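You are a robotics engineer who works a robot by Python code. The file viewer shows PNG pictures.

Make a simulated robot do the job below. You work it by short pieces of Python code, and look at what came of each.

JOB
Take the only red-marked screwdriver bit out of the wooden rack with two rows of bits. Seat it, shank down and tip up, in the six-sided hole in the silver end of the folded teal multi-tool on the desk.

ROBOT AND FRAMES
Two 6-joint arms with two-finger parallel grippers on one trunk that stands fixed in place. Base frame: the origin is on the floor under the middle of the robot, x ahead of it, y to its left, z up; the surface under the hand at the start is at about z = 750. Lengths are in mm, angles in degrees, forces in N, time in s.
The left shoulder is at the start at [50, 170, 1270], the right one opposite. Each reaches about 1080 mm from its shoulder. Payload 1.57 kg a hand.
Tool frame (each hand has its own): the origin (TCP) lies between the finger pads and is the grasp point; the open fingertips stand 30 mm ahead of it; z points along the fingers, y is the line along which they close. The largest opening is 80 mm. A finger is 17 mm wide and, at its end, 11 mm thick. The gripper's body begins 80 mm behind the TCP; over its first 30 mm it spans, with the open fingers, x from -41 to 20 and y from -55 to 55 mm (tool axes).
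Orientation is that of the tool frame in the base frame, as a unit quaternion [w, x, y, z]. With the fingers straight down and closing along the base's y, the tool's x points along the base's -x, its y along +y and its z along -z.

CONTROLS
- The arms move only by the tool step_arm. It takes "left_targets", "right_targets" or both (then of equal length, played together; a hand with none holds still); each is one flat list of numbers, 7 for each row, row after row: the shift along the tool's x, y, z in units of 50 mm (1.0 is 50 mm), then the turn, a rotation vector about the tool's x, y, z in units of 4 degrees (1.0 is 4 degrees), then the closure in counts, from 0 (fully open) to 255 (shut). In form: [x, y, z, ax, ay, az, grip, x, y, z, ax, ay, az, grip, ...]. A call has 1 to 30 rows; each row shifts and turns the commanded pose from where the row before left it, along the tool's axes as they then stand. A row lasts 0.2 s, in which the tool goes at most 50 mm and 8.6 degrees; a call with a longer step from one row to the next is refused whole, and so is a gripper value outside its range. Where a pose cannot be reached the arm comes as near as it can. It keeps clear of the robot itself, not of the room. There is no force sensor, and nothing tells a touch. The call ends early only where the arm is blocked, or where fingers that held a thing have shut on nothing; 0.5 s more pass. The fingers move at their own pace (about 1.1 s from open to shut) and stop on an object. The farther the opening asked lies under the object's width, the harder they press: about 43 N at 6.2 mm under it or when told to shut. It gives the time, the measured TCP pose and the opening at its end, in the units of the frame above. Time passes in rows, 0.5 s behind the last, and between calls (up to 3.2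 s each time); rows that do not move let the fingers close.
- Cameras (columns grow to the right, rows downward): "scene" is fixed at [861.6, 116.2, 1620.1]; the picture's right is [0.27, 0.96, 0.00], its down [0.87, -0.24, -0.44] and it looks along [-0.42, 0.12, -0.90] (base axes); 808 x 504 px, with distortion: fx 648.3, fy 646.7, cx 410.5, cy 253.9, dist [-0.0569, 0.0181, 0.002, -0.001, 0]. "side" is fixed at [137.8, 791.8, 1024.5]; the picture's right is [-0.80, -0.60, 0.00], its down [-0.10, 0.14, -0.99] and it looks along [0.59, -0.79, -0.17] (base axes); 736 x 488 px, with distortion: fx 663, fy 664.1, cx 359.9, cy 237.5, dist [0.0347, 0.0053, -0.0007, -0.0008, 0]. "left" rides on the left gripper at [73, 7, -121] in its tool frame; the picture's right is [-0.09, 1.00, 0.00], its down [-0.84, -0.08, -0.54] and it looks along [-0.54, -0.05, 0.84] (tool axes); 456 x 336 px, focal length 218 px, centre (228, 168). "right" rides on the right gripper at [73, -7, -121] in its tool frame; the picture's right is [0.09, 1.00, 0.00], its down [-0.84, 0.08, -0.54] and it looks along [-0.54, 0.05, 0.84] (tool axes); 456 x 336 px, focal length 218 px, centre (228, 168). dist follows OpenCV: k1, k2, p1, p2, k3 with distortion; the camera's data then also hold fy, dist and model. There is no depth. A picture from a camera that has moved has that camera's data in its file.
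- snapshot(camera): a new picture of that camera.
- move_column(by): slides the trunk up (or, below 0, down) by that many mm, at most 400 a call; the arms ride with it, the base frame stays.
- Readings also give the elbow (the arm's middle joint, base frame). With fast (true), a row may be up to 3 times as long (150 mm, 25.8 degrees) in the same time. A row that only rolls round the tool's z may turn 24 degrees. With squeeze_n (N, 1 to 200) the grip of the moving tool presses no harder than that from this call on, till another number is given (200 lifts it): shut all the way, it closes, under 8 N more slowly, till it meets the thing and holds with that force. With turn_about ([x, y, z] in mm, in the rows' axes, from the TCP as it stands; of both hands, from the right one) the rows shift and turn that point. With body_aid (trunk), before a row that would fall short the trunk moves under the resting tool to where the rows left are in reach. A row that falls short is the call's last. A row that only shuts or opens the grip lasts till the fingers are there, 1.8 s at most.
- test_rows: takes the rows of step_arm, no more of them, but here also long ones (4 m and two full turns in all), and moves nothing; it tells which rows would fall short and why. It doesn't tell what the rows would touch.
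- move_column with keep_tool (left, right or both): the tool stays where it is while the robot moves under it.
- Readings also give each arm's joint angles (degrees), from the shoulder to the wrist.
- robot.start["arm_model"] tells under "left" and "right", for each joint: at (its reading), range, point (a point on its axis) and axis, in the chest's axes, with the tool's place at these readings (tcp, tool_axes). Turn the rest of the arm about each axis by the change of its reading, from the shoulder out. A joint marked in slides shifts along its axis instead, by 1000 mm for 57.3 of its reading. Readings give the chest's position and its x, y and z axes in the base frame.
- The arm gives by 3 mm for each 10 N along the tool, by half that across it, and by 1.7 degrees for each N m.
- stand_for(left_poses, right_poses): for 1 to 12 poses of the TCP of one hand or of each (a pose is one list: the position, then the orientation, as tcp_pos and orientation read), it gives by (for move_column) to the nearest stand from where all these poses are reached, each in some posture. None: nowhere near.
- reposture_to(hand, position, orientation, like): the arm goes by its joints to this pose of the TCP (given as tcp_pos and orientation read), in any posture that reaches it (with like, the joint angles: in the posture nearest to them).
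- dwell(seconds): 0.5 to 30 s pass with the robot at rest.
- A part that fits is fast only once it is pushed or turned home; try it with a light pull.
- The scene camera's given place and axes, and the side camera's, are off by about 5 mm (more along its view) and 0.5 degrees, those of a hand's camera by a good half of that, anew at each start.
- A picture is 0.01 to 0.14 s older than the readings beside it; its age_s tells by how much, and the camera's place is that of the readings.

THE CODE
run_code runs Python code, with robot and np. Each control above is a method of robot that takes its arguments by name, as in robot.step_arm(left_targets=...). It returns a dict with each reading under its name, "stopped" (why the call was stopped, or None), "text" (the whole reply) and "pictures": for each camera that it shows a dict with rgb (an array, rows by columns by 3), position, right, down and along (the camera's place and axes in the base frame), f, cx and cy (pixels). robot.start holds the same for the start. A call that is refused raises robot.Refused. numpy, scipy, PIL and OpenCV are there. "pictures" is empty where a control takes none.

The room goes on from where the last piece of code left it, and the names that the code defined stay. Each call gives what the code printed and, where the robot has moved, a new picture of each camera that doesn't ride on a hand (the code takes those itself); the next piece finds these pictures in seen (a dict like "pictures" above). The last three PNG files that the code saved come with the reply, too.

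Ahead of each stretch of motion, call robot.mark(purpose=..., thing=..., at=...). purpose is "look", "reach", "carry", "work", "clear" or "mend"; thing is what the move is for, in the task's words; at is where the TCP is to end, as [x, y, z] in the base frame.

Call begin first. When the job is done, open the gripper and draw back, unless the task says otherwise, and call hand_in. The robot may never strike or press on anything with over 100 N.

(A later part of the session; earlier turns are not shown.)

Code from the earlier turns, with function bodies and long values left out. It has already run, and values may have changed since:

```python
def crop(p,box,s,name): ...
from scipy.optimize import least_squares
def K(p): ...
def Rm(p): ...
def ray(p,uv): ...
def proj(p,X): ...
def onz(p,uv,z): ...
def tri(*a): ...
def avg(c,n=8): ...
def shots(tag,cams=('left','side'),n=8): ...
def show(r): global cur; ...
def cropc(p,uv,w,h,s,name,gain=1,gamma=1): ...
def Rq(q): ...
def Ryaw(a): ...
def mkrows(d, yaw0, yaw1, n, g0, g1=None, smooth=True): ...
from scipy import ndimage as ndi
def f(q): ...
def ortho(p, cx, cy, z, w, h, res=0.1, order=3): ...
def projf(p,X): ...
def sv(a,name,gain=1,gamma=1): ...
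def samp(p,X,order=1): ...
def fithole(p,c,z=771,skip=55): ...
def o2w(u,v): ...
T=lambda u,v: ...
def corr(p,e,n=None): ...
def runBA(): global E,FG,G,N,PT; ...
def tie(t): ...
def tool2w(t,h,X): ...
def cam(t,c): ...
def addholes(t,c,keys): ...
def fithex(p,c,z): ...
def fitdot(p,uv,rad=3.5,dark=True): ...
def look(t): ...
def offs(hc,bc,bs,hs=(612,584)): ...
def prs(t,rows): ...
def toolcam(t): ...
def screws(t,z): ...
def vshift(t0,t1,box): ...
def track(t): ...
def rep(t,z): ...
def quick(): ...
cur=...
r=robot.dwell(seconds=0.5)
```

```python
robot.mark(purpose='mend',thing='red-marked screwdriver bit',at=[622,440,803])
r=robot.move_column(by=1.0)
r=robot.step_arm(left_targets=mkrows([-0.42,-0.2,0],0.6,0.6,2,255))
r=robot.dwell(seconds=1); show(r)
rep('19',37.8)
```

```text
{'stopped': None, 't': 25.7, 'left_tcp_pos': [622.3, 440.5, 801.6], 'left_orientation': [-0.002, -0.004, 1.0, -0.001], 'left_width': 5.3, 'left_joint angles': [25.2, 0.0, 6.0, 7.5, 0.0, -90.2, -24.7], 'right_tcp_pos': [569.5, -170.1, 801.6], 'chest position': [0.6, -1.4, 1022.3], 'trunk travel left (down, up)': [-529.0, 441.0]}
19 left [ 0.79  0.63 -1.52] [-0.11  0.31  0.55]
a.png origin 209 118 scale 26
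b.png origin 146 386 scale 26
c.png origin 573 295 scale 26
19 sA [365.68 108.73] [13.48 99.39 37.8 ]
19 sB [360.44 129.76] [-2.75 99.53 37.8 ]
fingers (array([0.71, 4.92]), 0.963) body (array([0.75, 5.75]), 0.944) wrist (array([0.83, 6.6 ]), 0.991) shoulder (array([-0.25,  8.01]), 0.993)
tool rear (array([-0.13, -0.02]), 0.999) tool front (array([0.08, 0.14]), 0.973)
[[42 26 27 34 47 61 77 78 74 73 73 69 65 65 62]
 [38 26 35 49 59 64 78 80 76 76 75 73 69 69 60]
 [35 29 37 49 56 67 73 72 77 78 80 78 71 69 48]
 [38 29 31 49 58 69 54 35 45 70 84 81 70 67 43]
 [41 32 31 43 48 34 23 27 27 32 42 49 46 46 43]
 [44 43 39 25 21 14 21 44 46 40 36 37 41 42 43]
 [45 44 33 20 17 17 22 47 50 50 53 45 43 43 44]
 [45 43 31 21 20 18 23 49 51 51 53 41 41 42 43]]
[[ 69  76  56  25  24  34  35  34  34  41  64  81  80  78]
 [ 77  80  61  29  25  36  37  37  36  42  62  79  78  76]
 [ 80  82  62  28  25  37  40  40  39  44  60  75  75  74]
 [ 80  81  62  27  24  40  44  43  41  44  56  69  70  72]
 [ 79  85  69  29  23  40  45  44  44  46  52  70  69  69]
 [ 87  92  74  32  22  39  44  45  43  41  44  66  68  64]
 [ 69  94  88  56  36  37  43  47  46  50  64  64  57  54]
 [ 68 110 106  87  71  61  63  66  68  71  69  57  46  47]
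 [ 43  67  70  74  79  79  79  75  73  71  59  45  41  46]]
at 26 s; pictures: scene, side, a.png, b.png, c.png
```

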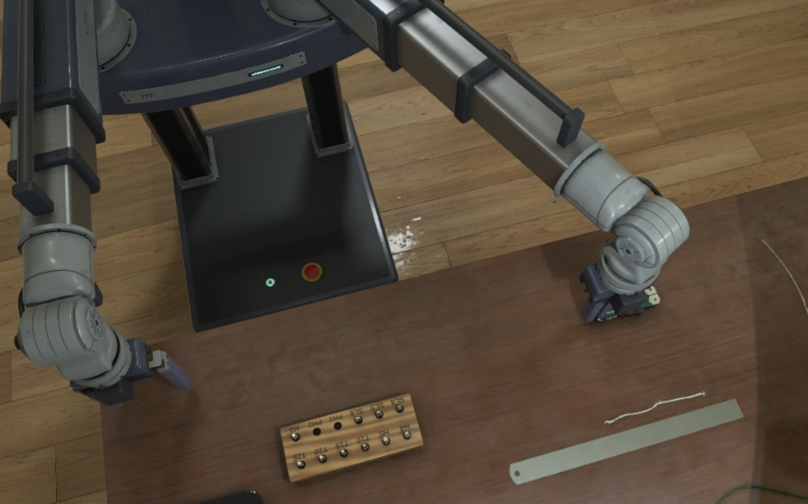

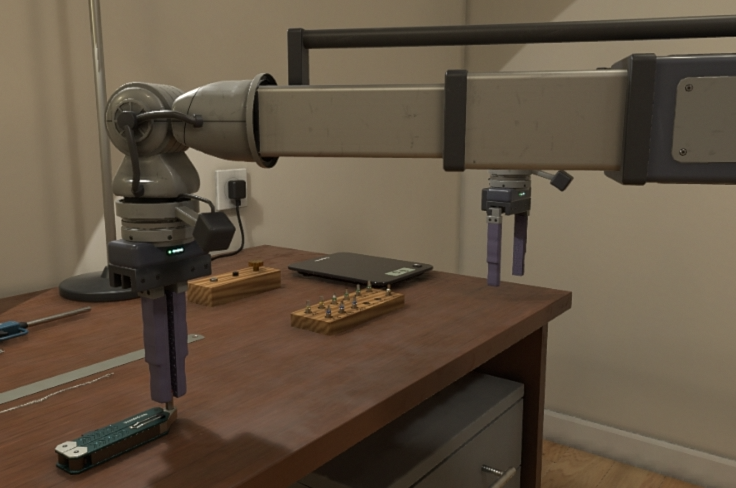

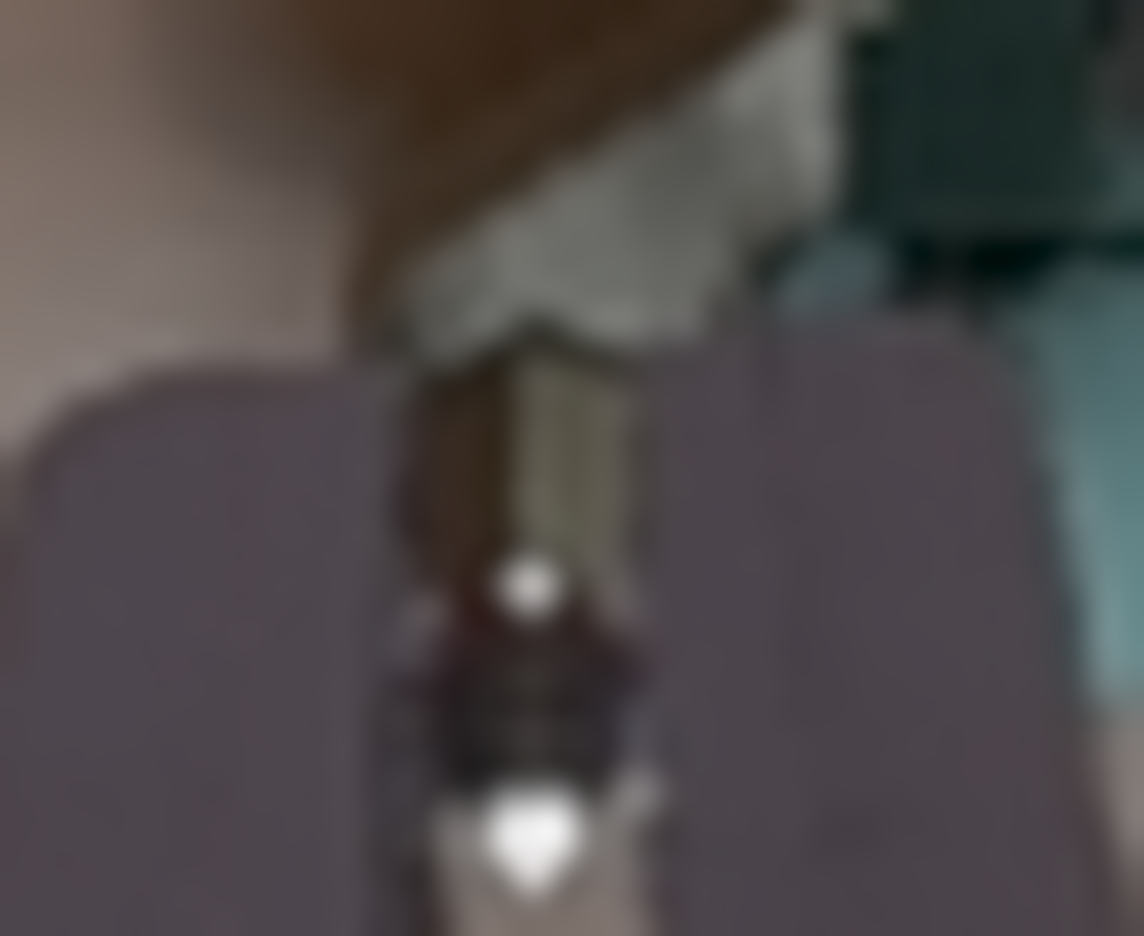

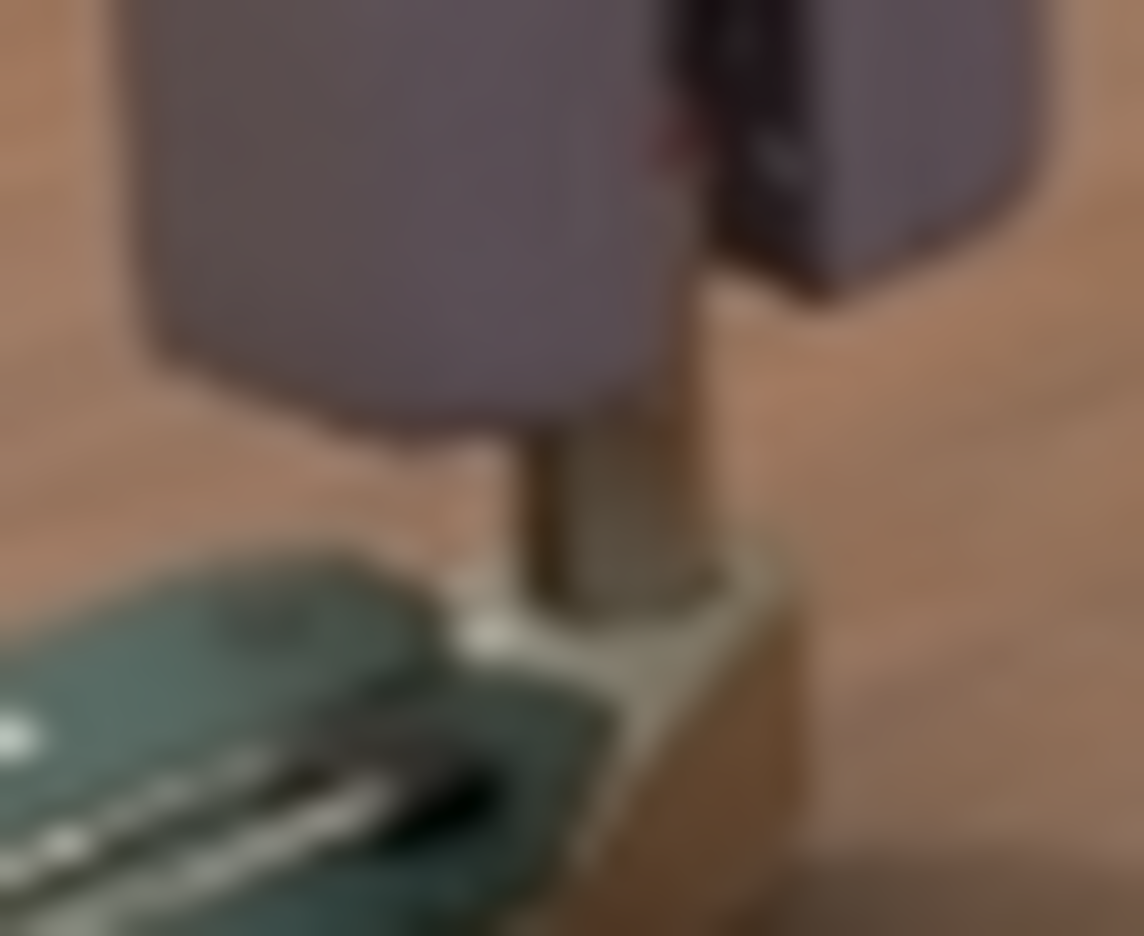

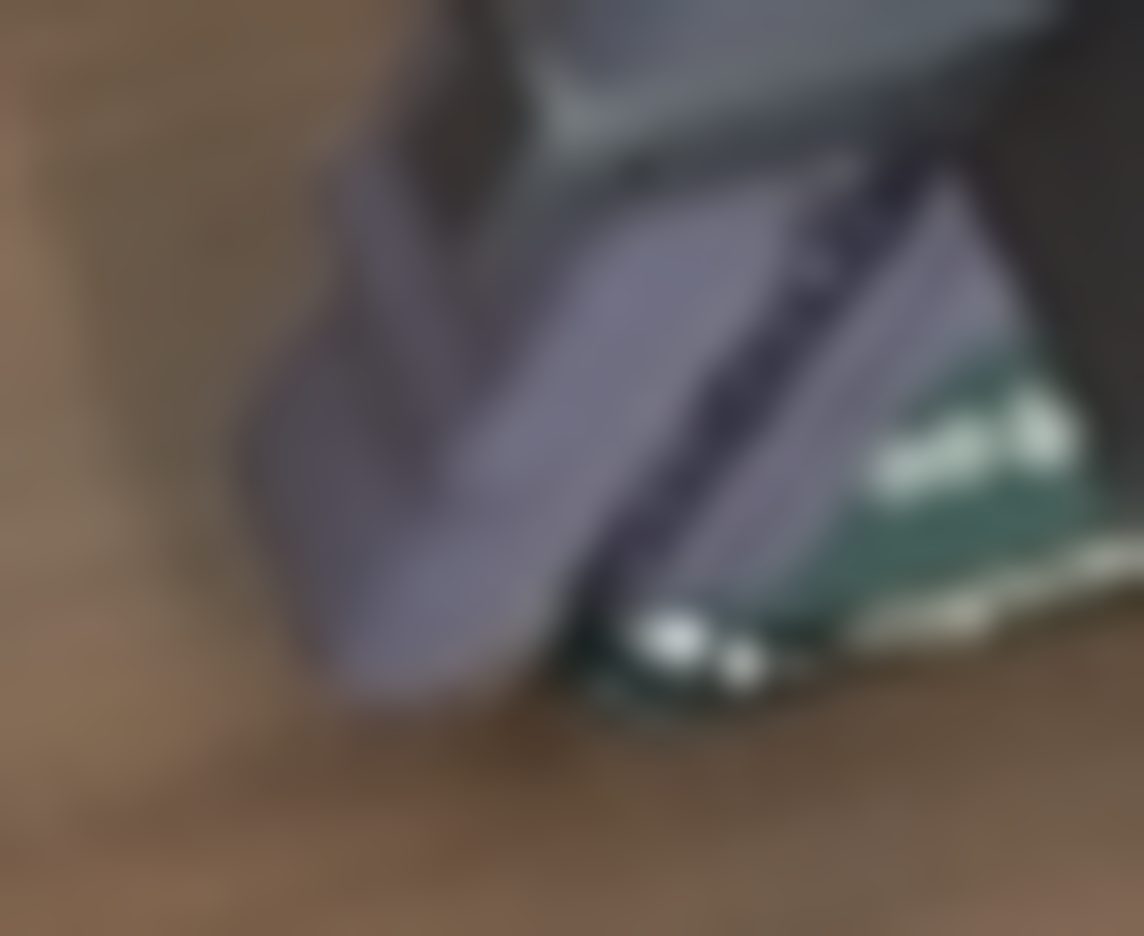

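```python
robot.mark(purpose='mend',thing='red-marked screwdriver bit',at=[622,440,802])
r=robot.step_arm(left_targets=mkrows([-0.65,0.1,0],0.6,0.6,3,255))
r=robot.dwell(seconds=1); show(r)
rep('20',37.3)
```

```text
{'stopped': None, 't': 27.6, 'left_tcp_pos': [623.3, 439.6, 802.9], 'left_orientation': [0.001, -0.005, 1.0, -0.001], 'left_width': 5.3, 'left_joint angles': [25.3, 0.0, 5.9, 7.4, 0.2, -89.9, -24.8], 'right_tcp_pos': [569.5, -170.1, 801.6], 'chest position': [0.6, -1.5, 1022.3], 'trunk travel left (down, up)': [-529.0, 441.0]}
20 left [ 1.69 -0.18 -0.  ] [-0.12 -0.07  0.5 ]
a.png origin 209 118 scale 26
b.png origin 146 386 scale 26
c.png origin 573 295 scale 26
20 sA [365.46 109.52] [13.09 99.07 37.3 ]
20 sB [360.19 130.54] [-3.14 99.18 37.3 ]
fingers (array([1.22, 5.15]), 0.961) body (array([1.73, 6.12]), 0.931) wrist (array([2.23, 6.68]), 0.985) shoulder (array([-0.07,  7.98]), 0.995)
tool rear (array([-0.14, -0.02]), 0.999) tool front (array([0.21, 0.13]), 0.968)
[[ 45  25  22  30  49  83  99 104  97  87  74  68  63  60  56]
 [ 40  25  41  67  91 111 111 107  98  88  76  70  66  62  58]
 [ 36  33  76  98 102 113 112 105  99  93  82  76  69  63  50]
 [ 39  31  68 100 101 102  83  56  67  81  83  78  66  60  43]
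 [ 41  34  59  90  79  57  34  28  33  38  49  55  47  45  42]
 [ 44  44  51  58  35  17  18  43  45  39  38  38  41  42  44]
 [ 46  44  33  24  16  14  22  48  50  49  52  45  43  43  44]
 [ 46  43  28  18  19  17  23  50  52  51  53  42  43  43  44]]
[[ 56  65  59  28  22  31  38  36  36  39  49  82  81  78]
 [ 76  80  69  31  20  31  39  38  37  40  47  80  80  77]
 [ 81  82  71  35  21  31  41  40  40  42  47  75  77  76]
 [ 80  80  70  35  20  29  43  44  43  43  45  62  68  74]
 [ 80  82  79  40  20  28  45  45  45  43  43  57  59  63]
 [ 76  91  92  49  21  25  45  46  44  40  35  53  56  56]
 [ 67  93  93  60  37  25  41  45  46  44  50  59  58  53]
 [ 62 104 102  86  73  58  60  62  62  63  62  59  50  47]
 [ 37  64  82  87  87  81  80  74  70  67  62  51  43  45]]
at 28 s; pictures: scene, side, a.png, b.png, c.png
```

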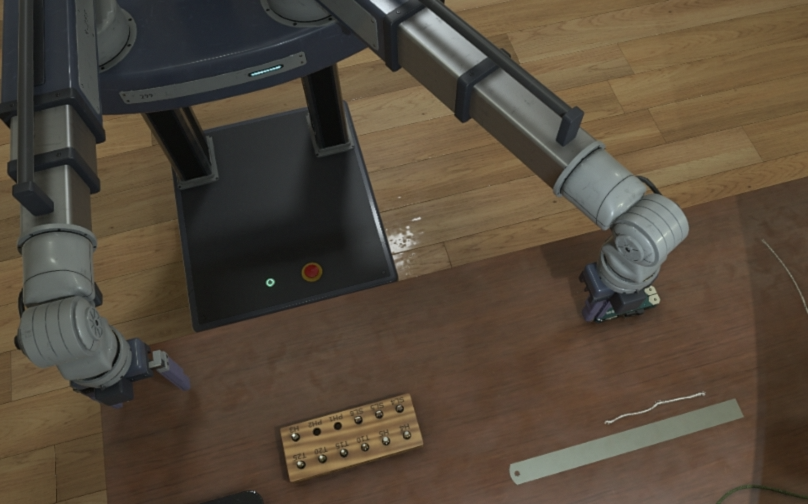

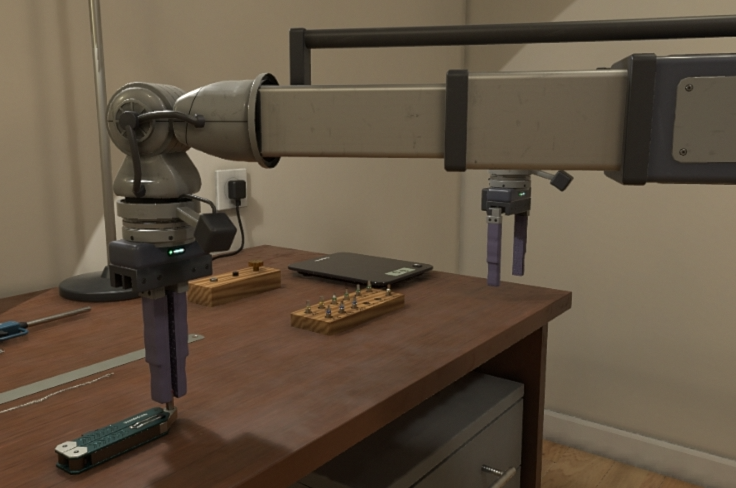

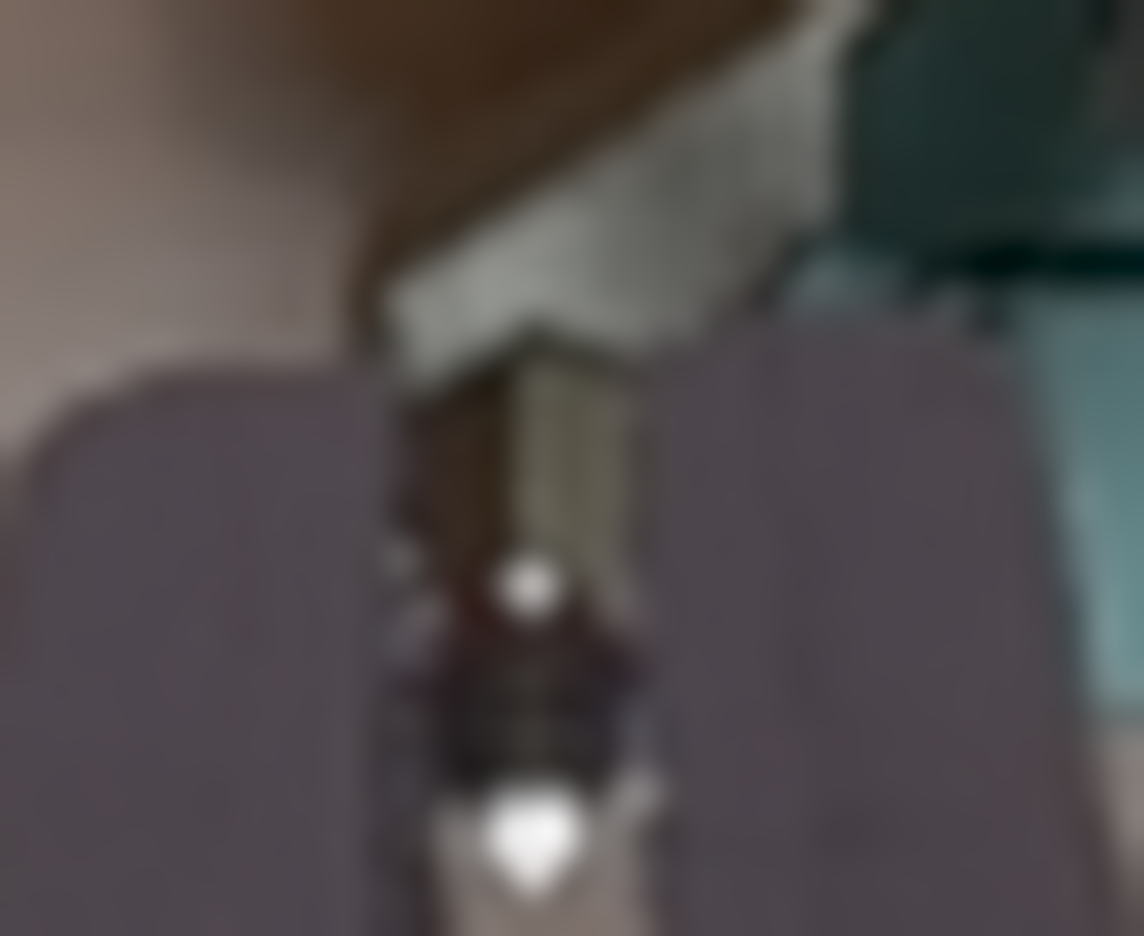

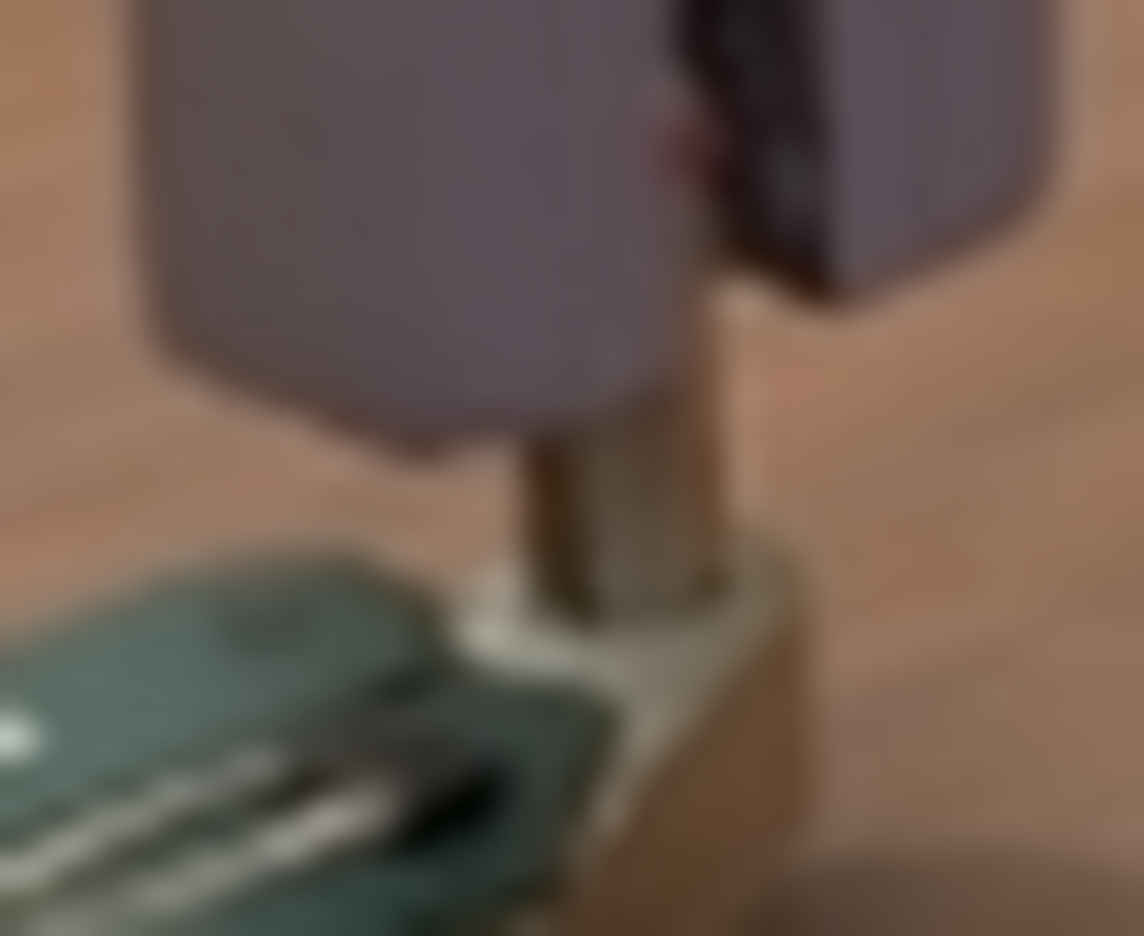

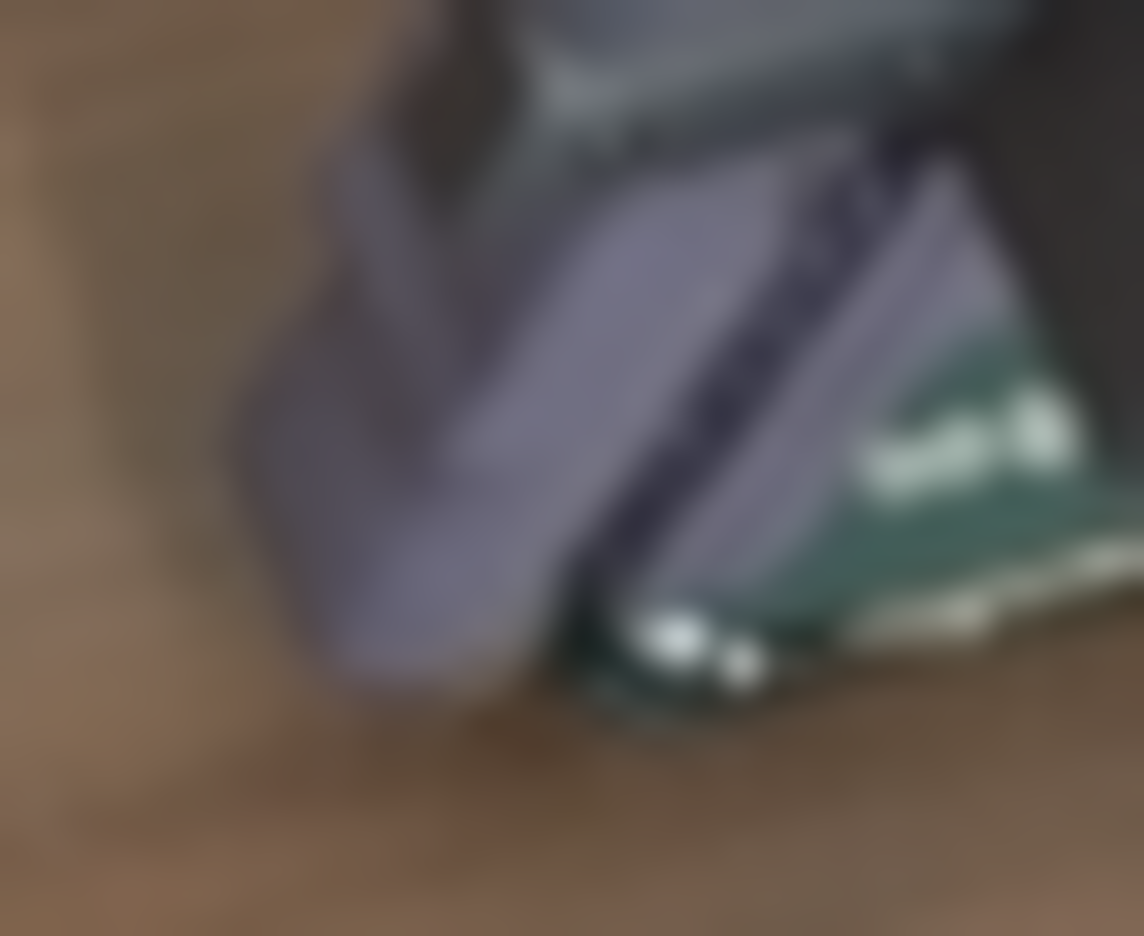

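```python
robot.mark(purpose='work',thing='red-marked screwdriver bit into the six-sided hole',at=[622,440,794])
cur=robot.move_column(by=-1.6); quick()
r=robot.dwell(seconds=0.5); show(r)
rep('21',36.2)
```

```text
28.2 body [2.11 6.23] rear [-0.1  -0.53]
{'stopped': None, 't': 28.7, 'left_tcp_pos': [622.0, 439.1, 801.5], 'left_orientation': [0.002, -0.005, 1.0, 0.0], 'left_width': 5.3, 'left_joint angles': [25.2, 0.0, 5.9, 7.4, 0.1, -89.9, -24.7], 'right_tcp_pos': [568.1, -170.7, 801.7], 'chest position': [0.3, -1.6, 1021.5], 'trunk travel left (down, up)': [-527.0, 443.0]}
21 left [-0.2   0.57  0.12] [-0.12  0.02  0.46]
a.png origin 209 118 scale 26
b.png origin 146 386 scale 26
c.png origin 573 295 scale 26
21 sA [367.41 111.73] [ 11.73 100.19  36.2 ]
21 sB [361.88 132.94] [ -4.73 100.25  36.2 ]
fingers (array([2.05, 5.55]), 0.958) body (array([2.59, 6.54]), 0.932) wrist (array([3.25, 7.27]), 0.98) shoulder (array([0.51, 8.98]), 0.994)
tool rear (array([ 0.23, -3.28]), 0.991) tool front (array([ 0.56, -1.05]), 0.958)
[[52 35 28 29 34 41 40 45 50 56 58 58 54 50 47]
 [52 32 35 40 43 43 38 42 49 53 55 59 56 54 48]
 [49 30 36 46 28 27 35 42 51 55 57 59 57 54 48]
 [46 27 17 21 16 24 28 33 46 53 54 54 53 51 42]
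 [47 30 10  9 16 28 26 15 20 31 40 48 44 43 42]
 [45 44 20 12 16 17 19 14 13 14 20 36 42 43 43]
 [45 46 26 17 21 20 20 16 16 15 18 33 43 43 43]
 [46 44 26 20 21 21 20 18 17 17 18 32 44 43 43]]
[[44 47 50 43 29 27 35 36 35 34 43 57 79 78]
 [66 74 78 56 27 24 37 38 37 37 43 56 77 76]
 [79 80 80 55 26 25 38 39 38 38 44 56 76 76]
 [80 79 79 54 26 25 38 40 39 39 45 56 74 74]
 [79 82 89 62 27 25 38 40 39 39 45 53 69 68]
 [64 90 97 67 30 24 37 39 39 40 48 59 64 57]
 [52 90 94 77 48 34 40 41 42 45 51 61 61 51]
 [46 79 99 99 78 63 63 62 63 64 64 61 55 47]
 [42 51 61 75 75 76 77 75 76 74 68 60 47 43]]
at 29 s; pictures: scene, side, a.png, b.png, c.png
```

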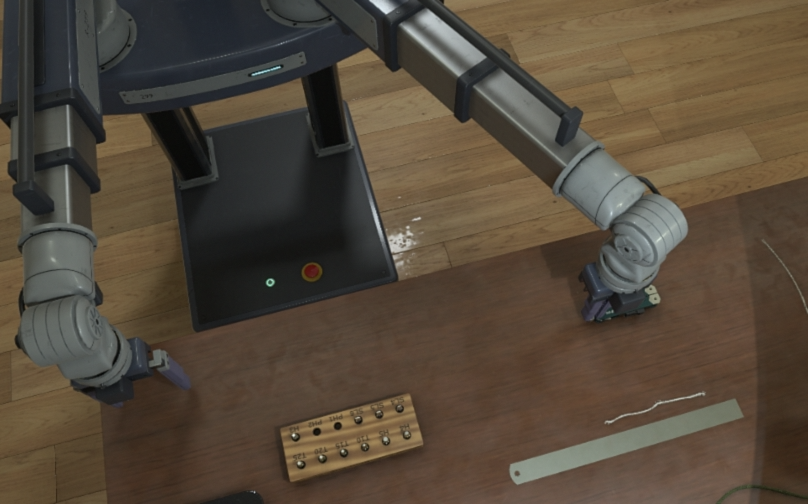

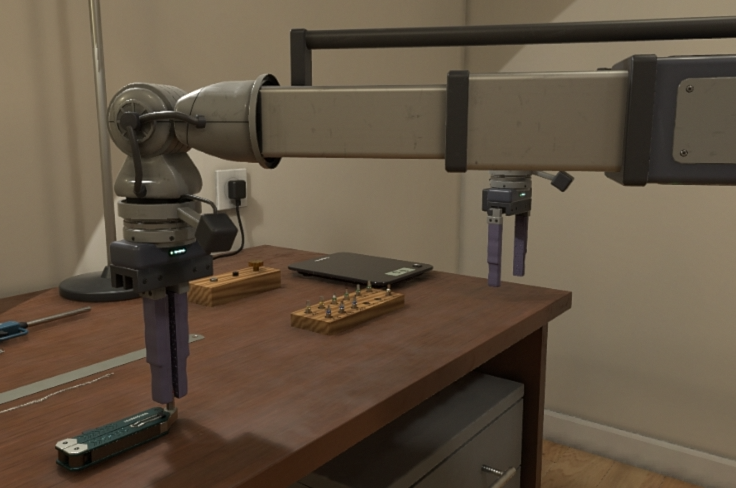

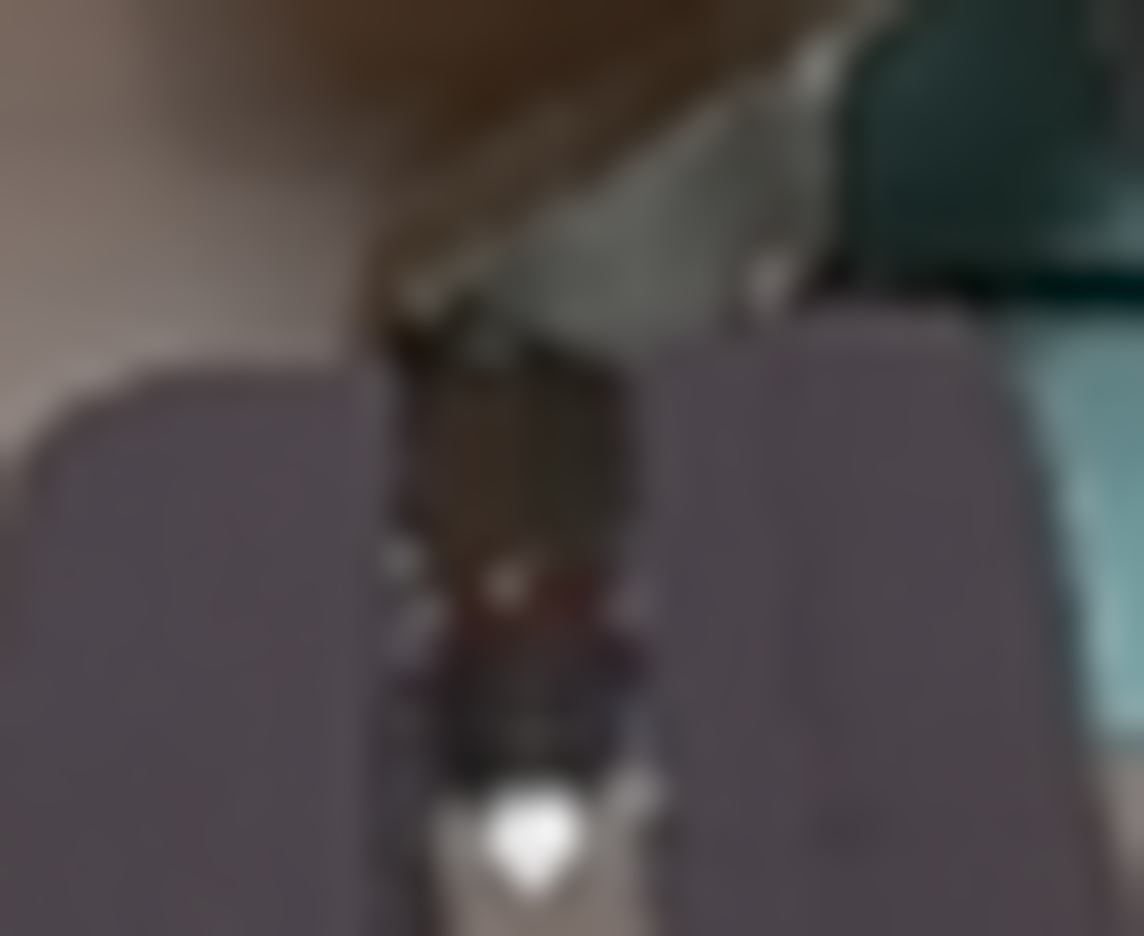

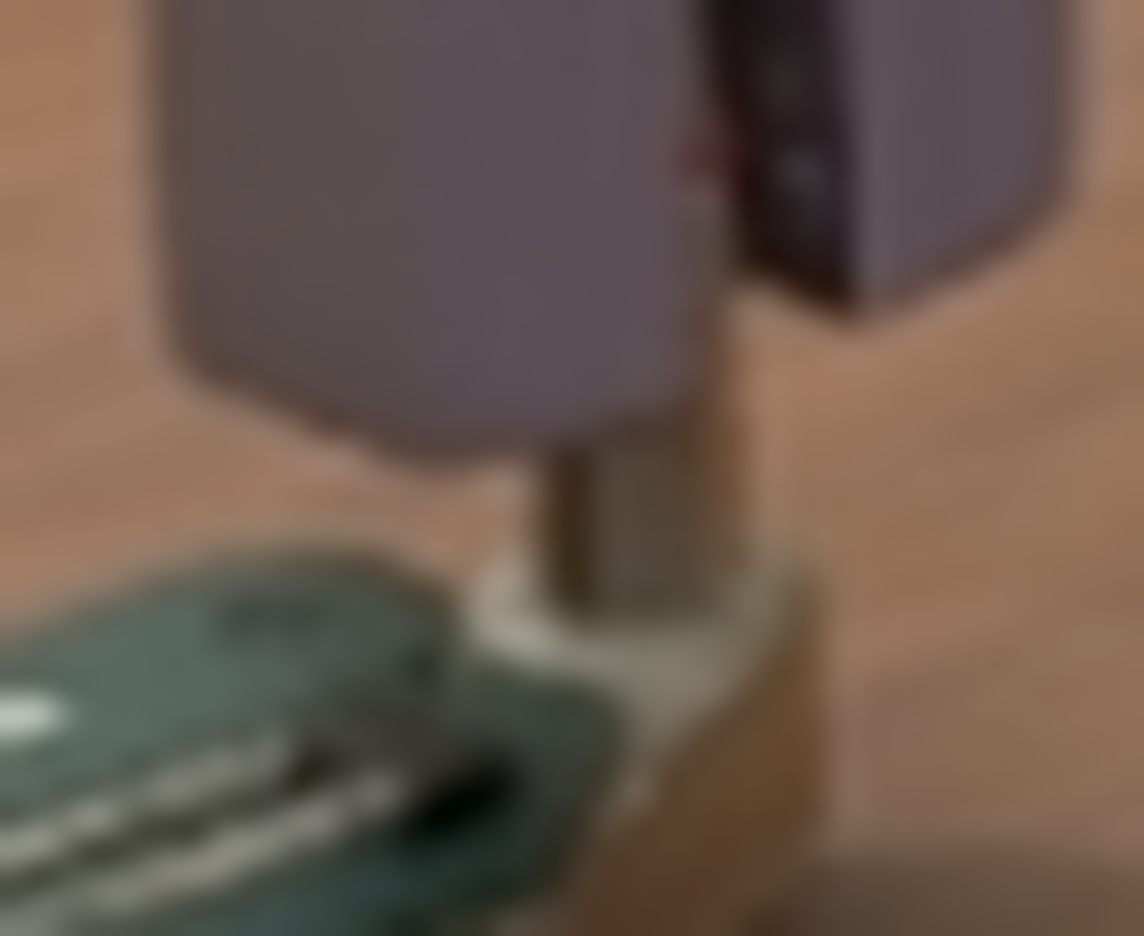

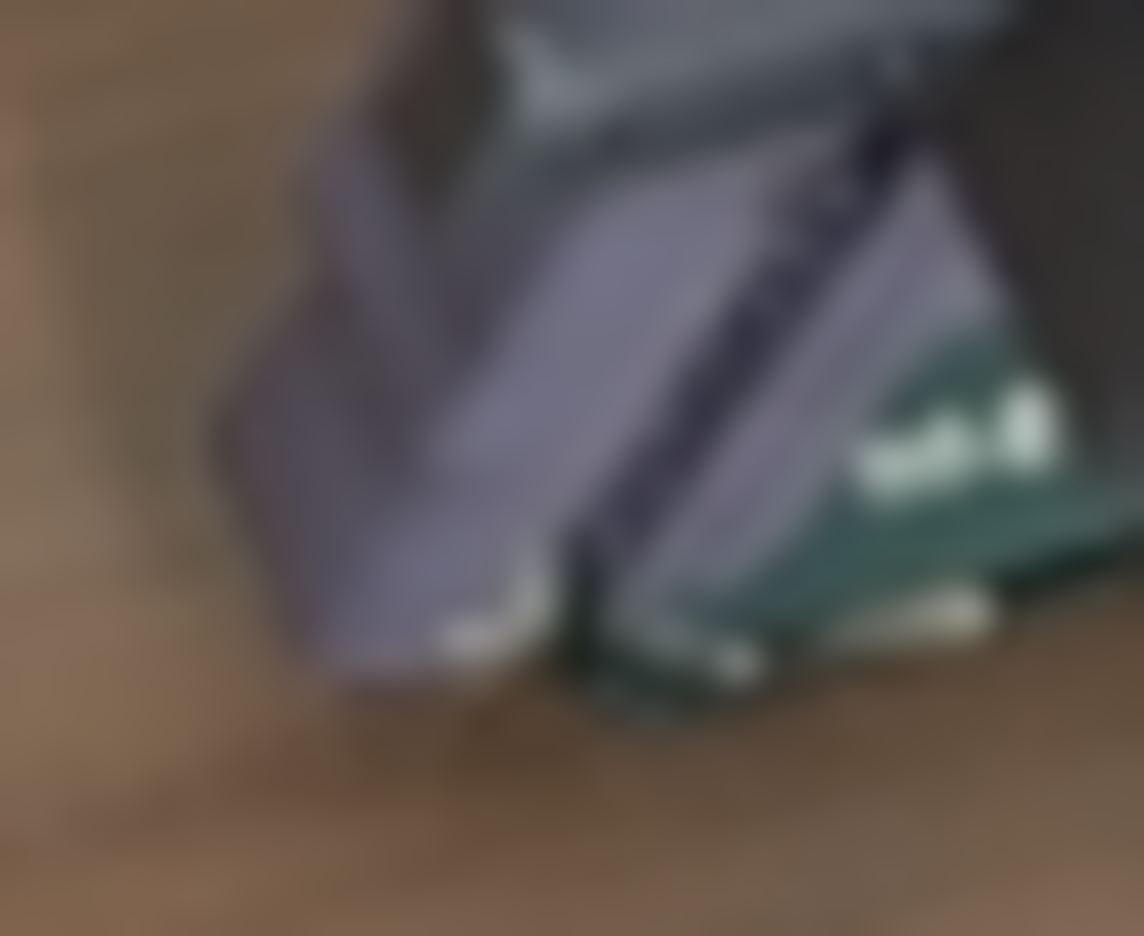

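```python
SS=6
def grid(x0,y0,w,h):
    u=x0+(np.arange(w*SS)+.5)/SS; v=y0+(np.arange(h*SS)+.5)/SS
    return np.meshgrid(u,v)
def back(p,U,Vv,z):
    d=np.stack([(U-p['cx'])/p['f'],(Vv-p['cy'])/p['f'],np.ones_like(U)],-1)@Rm(p)
    return p['position'][:2]+d[...,:2]*((z-p['position'][2])/d[...,2])[...,None]
def hexd(XY,c,a,ang):
    D=XY-c; return np.max([D[...,0]*np.cos(k)+D[...,1]*np.sin(k) for k in np.radians(ang+30+60*np.arange(6))],0)-a
def soft(d,w=.12): return np.clip(.5-d/w,0,1)
def pipe(hi,sig,sh,gam):
    lin=(np.clip(hi,1e-3,None)/255)**gam
    h,w=lin.shape; a=lin.reshape(h//SS,SS,w//SS,SS).mean((1,3))
    a=ndi.convolve1d(ndi.convolve1d(a,[sig,1-2*sig,sig],0,mode='nearest'),[sig,1-2*sig,sig],1,mode='nearest')
    a=255*np.clip(a,1e-6,None)**(1/gam)
    return a+sh*(a-ndi.gaussian_filter(a,1.0,mode='nearest'))
for t in ['7','8']:
  p=cam(t,'left'); z=PT['hole'][2]; c0=fithex(p,PT['hole'][:2]+([0,1.5] if t=='8' else 0),z)[0]; uv=projf(p,[*c0,z])[0]
  x0,y0=int(uv[0])-9,int(uv[1])-9; U,Vv=grid(x0,y0,19,19); XY=back(p,U,Vv,z); g=p['fl'].mean(2)[y0:y0+19,x0:x0+19]
  print(g[2:-2,2:-2].round().astype(int))
  m=np.linalg.norm(XY[SS//2::SS,SS//2::SS]-c0,axis=-1)<5.0
  for gam in (1,2.2):
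    def f(q):
        s=soft(hexd(XY,q[:2],q[2],q[3])); return (pipe(q[4]*s+q[5]*(1-s),q[6],q[7],gam)-g)[m]
    s=least_squares(f,[*c0,3.2,0,10,g[m].max()*.8,.05,.2],loss='soft_l1',f_scale=4,diff_step=None,x_scale=[.1,.1,.1,2,5,5,.05,.1])
    sd=np.sqrt(np.diag(np.linalg.pinv(s.jac.T@s.jac)))*np.median(abs(s.fun))*1.5
    print(t,gam,s.x,sd,np.median(abs(s.fun)))
sv(np.hstack([ortho(cam('7','left'),622.7,439.5,760,18,18,0.025),ortho(cam('8','left'),622.3,441.4,760,18,18,0.025)]),'a.png')
```

```text
[[ 27  24  25  42  76 105 121 122 116 114 115 115 114 114 117]
 [ 25  22  48  96 127 126 122 122 131 128 116 115 115 115 120]
 [ 23  40  97 133 130 125 122 132 174 170 141 119 114 116 119]
 [ 27  70 124 130 127 124 104  75  93 133 177 138 126 117 116]
 [ 46 107 128 127 124  94  52  17  14  54  96 126 159 125 116]
 [ 65 127 128 119  85  42   7   0   0   4  19  67 120 117 117]
 [ 90 130 129 117  55   3   0   1   1   6   2  48 116 117 117]
 [105 128 129 117  49   0   1   1   2  11   3  55 124 118 116]
 [129 131 129 118  49   0   1   1   7  21   4  46 111 116 113]
 [128 131 128 111  44   0   1   4   4   6  12  59 111 117 118]
 [132 133 129 113  60  18   4   2  12  41  68 102 117 121 126]
 [119 132 130 128 109  74  52  29  58 103 129 124 120 122  96]
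 [ 78 142 146 130 130 127 113  88 114 131 131 124 116  99  73]
 [ 84 182 202 144 128 131 132 132 133 133 129 121  94  56  48]
 [ 51 116 180 143 132 139 133 134 133 130 119  88  53  37  38]]
7 1 [622.73 439.54   2.89   0.68   4.85 125.25   0.2    0.45] [0.04 0.04 0.03 3.3  3.34 2.24 0.03 0.31] 4.5709299393649685
7 2.2 [622.72 439.54   3.22   1.91   6.01 126.55   0.15   0.4 ] [0.03 0.02 0.02 1.26 2.32 1.56 0.02 0.17] 3.61774014251146
[[ 62  60  43  26  45 102 154 210 227 228 224 221 221 223 215]
 [ 64  51  37  69 127 202 221 230 229 227 224 224 226 221 154]
 [ 62  45  89 162 212 229 231 230 230 228 227 227 228 209 102]
 [ 56  75 170 219 231 231 225 217 220 229 230 229 222 164  66]
 [ 61 121 214 231 227 213 177 122 153 210 220 229 226 188  82]
 [ 90 187 228 228 191 119  76  35  60 102 149 219 231 214 102]
 [104 216 232 220 120  34  15  15  14  19 103 216 232 220 124]
 [106 220 233 219  99  12  19  21  20  12  95 212 231 222 144]
 [106 220 233 219  99  12  20  23  20  11  84 196 229 222 141]
 [108 220 233 220 128  49  20  16  19  47 126 215 232 218 114]
 [105 207 231 231 208 141 100  67  92 137 209 231 229 193  94]
 [ 76 131 209 231 231 221 209 166 197 218 231 232 209 126  70]
 [ 75  77 131 208 227 232 231 223 229 232 230 209 133  79  72]
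 [ 82  78  78 124 184 215 219 219 219 218 202 130  77  76  77]
 [ 85  84  79  79 100 113 113 114 113 114 107  78  74  78  79]]
8 1 [622.33 441.37   2.91  -2.41  27.18 225.59   0.21   0.59] [0.01 0.01 0.01 0.93 2.84 1.54 0.01 0.14] 2.3035203901948194
8 2.2 [622.34 441.42   3.24  -2.69  25.91 228.3    0.18   0.45] [0.01 0.01 0.01 0.62 1.58 0.86 0.01 0.06] 1.8645279644776451
at 29 s; pictures: a.png
```

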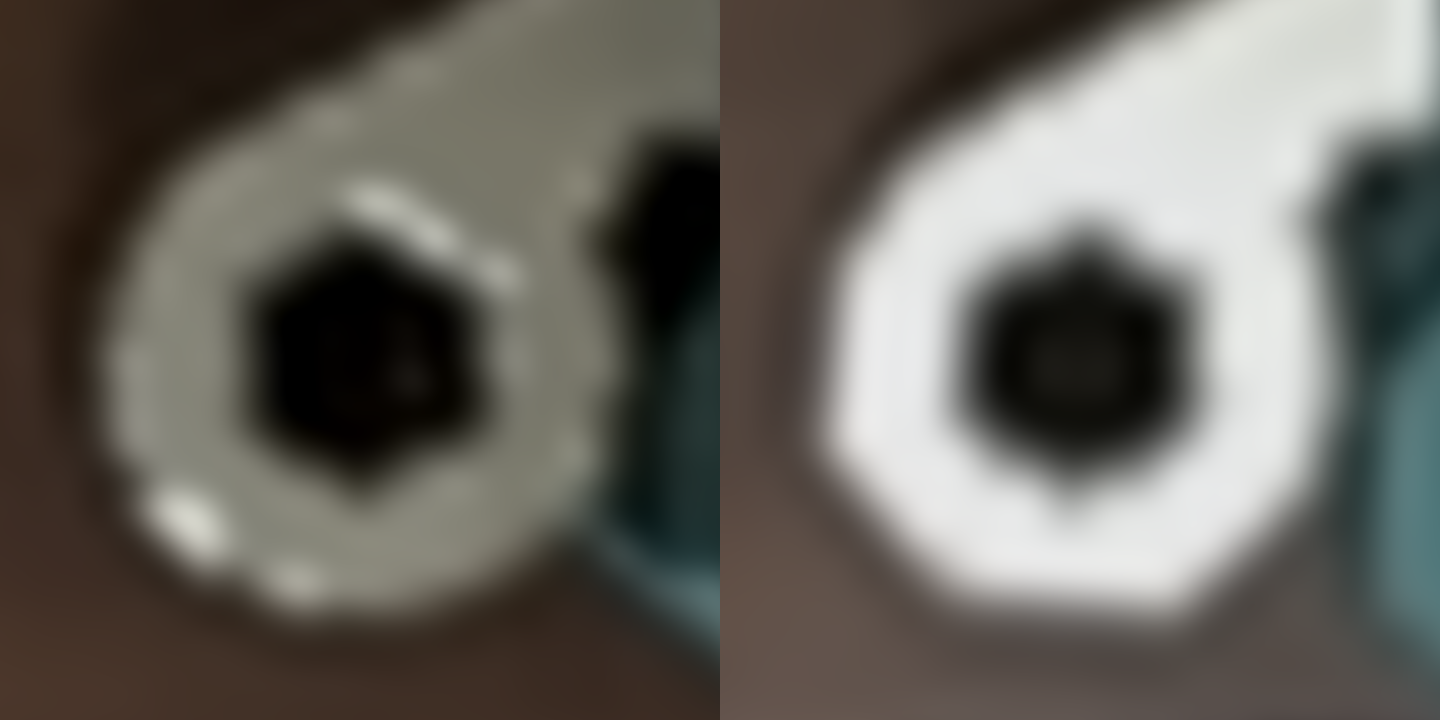

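```python
robot.mark(purpose='work',thing='red-marked screwdriver bit into the six-sided hole',at=[622,440,794])
cur=robot.step_arm(left_targets=mkrows([1.3,0.6,0],0.6,0.6,2,255,smooth=False)+mkrows([0,1.4,0],0.6,0.0,5,255,smooth=False)); quick()
r=robot.dwell(seconds=0.5); show(r)
rep('22',36.2)
```

```text
30.4 body [0.35 6.42] rear [-0.2  -0.05]
{'stopped': None, 't': 30.9, 'left_tcp_pos': [623.3, 440.9, 802.2], 'left_orientation': [0.0, 0.0, 1.0, -0.002], 'left_width': 5.3, 'left_joint angles': [25.3, 0.0, 6.0, 7.5, 0.1, -90.2, -25.4], 'right_tcp_pos': [568.1, -170.9, 801.7], 'chest position': [0.1, -1.9, 1021.5], 'trunk travel left (down, up)': [-527.0, 443.0]}
22 left [1.16 0.78 0.09] [-0.15  0.17 -0.05]
a.png origin 209 118 scale 26
b.png origin 146 386 scale 26
c.png origin 573 295 scale 26
22 sA [365.39 108.24] [14.45 98.11 36.2 ]
22 sB [360.29 129.48] [-1.74 98.37 36.2 ]
fingers (array([0.21, 0.56]), 0.953) body (array([0.43, 6.37]), 0.935) wrist (array([0.77, 7.02]), 0.989) shoulder (array([0.9 , 8.69]), 0.994)
tool rear (array([-0.22, -0.03]), 0.998) tool front (array([-0.1 ,  0.05]), 0.996)
[[44 29 21 21 30 43 60 67 65 58 55 52 45 44 43]
 [36 25 24 36 57 62 67 68 66 57 54 54 49 47 42]
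 [32 27 43 63 75 74 70 70 68 60 56 55 51 46 32]
 [36 45 66 72 77 76 72 65 68 63 60 56 52 44 32]
 [44 54 63 69 68 56 37 30 40 46 51 47 44 44 43]
 [44 49 60 53 48 27 18 30 29 26 29 34 43 44 45]
 [46 45 40 25 24 18 18 35 35 35 32 31 43 44 44]
 [47 43 28 21 24 25 23 38 38 40 39 32 43 44 44]]
[[ 47  56  40  25  24  33  35  33  35  45  70  81  80  78]
 [ 77  78  51  23  20  34  37  35  36  44  67  79  78  76]
 [ 81  81  54  23  19  35  39  39  39  43  63  75  76  74]
 [ 80  80  55  24  22  38  41  41  41  43  56  66  68  71]
 [ 79  86  63  25  23  40  43  42  42  42  52  60  62  68]
 [ 82  93  68  27  21  38  44  43  42  46  58  62  63  68]
 [ 74 102  82  52  38  42  47  49  50  55  60  63  61  62]
 [ 80 131 112  94  74  65  65  65  65  63  62  61  51  55]
 [ 50  84  78  84  78  75  73  70  67  63  60  49  44  55]]
at 31 s; pictures: scene, side, a.png, b.png, c.png
```

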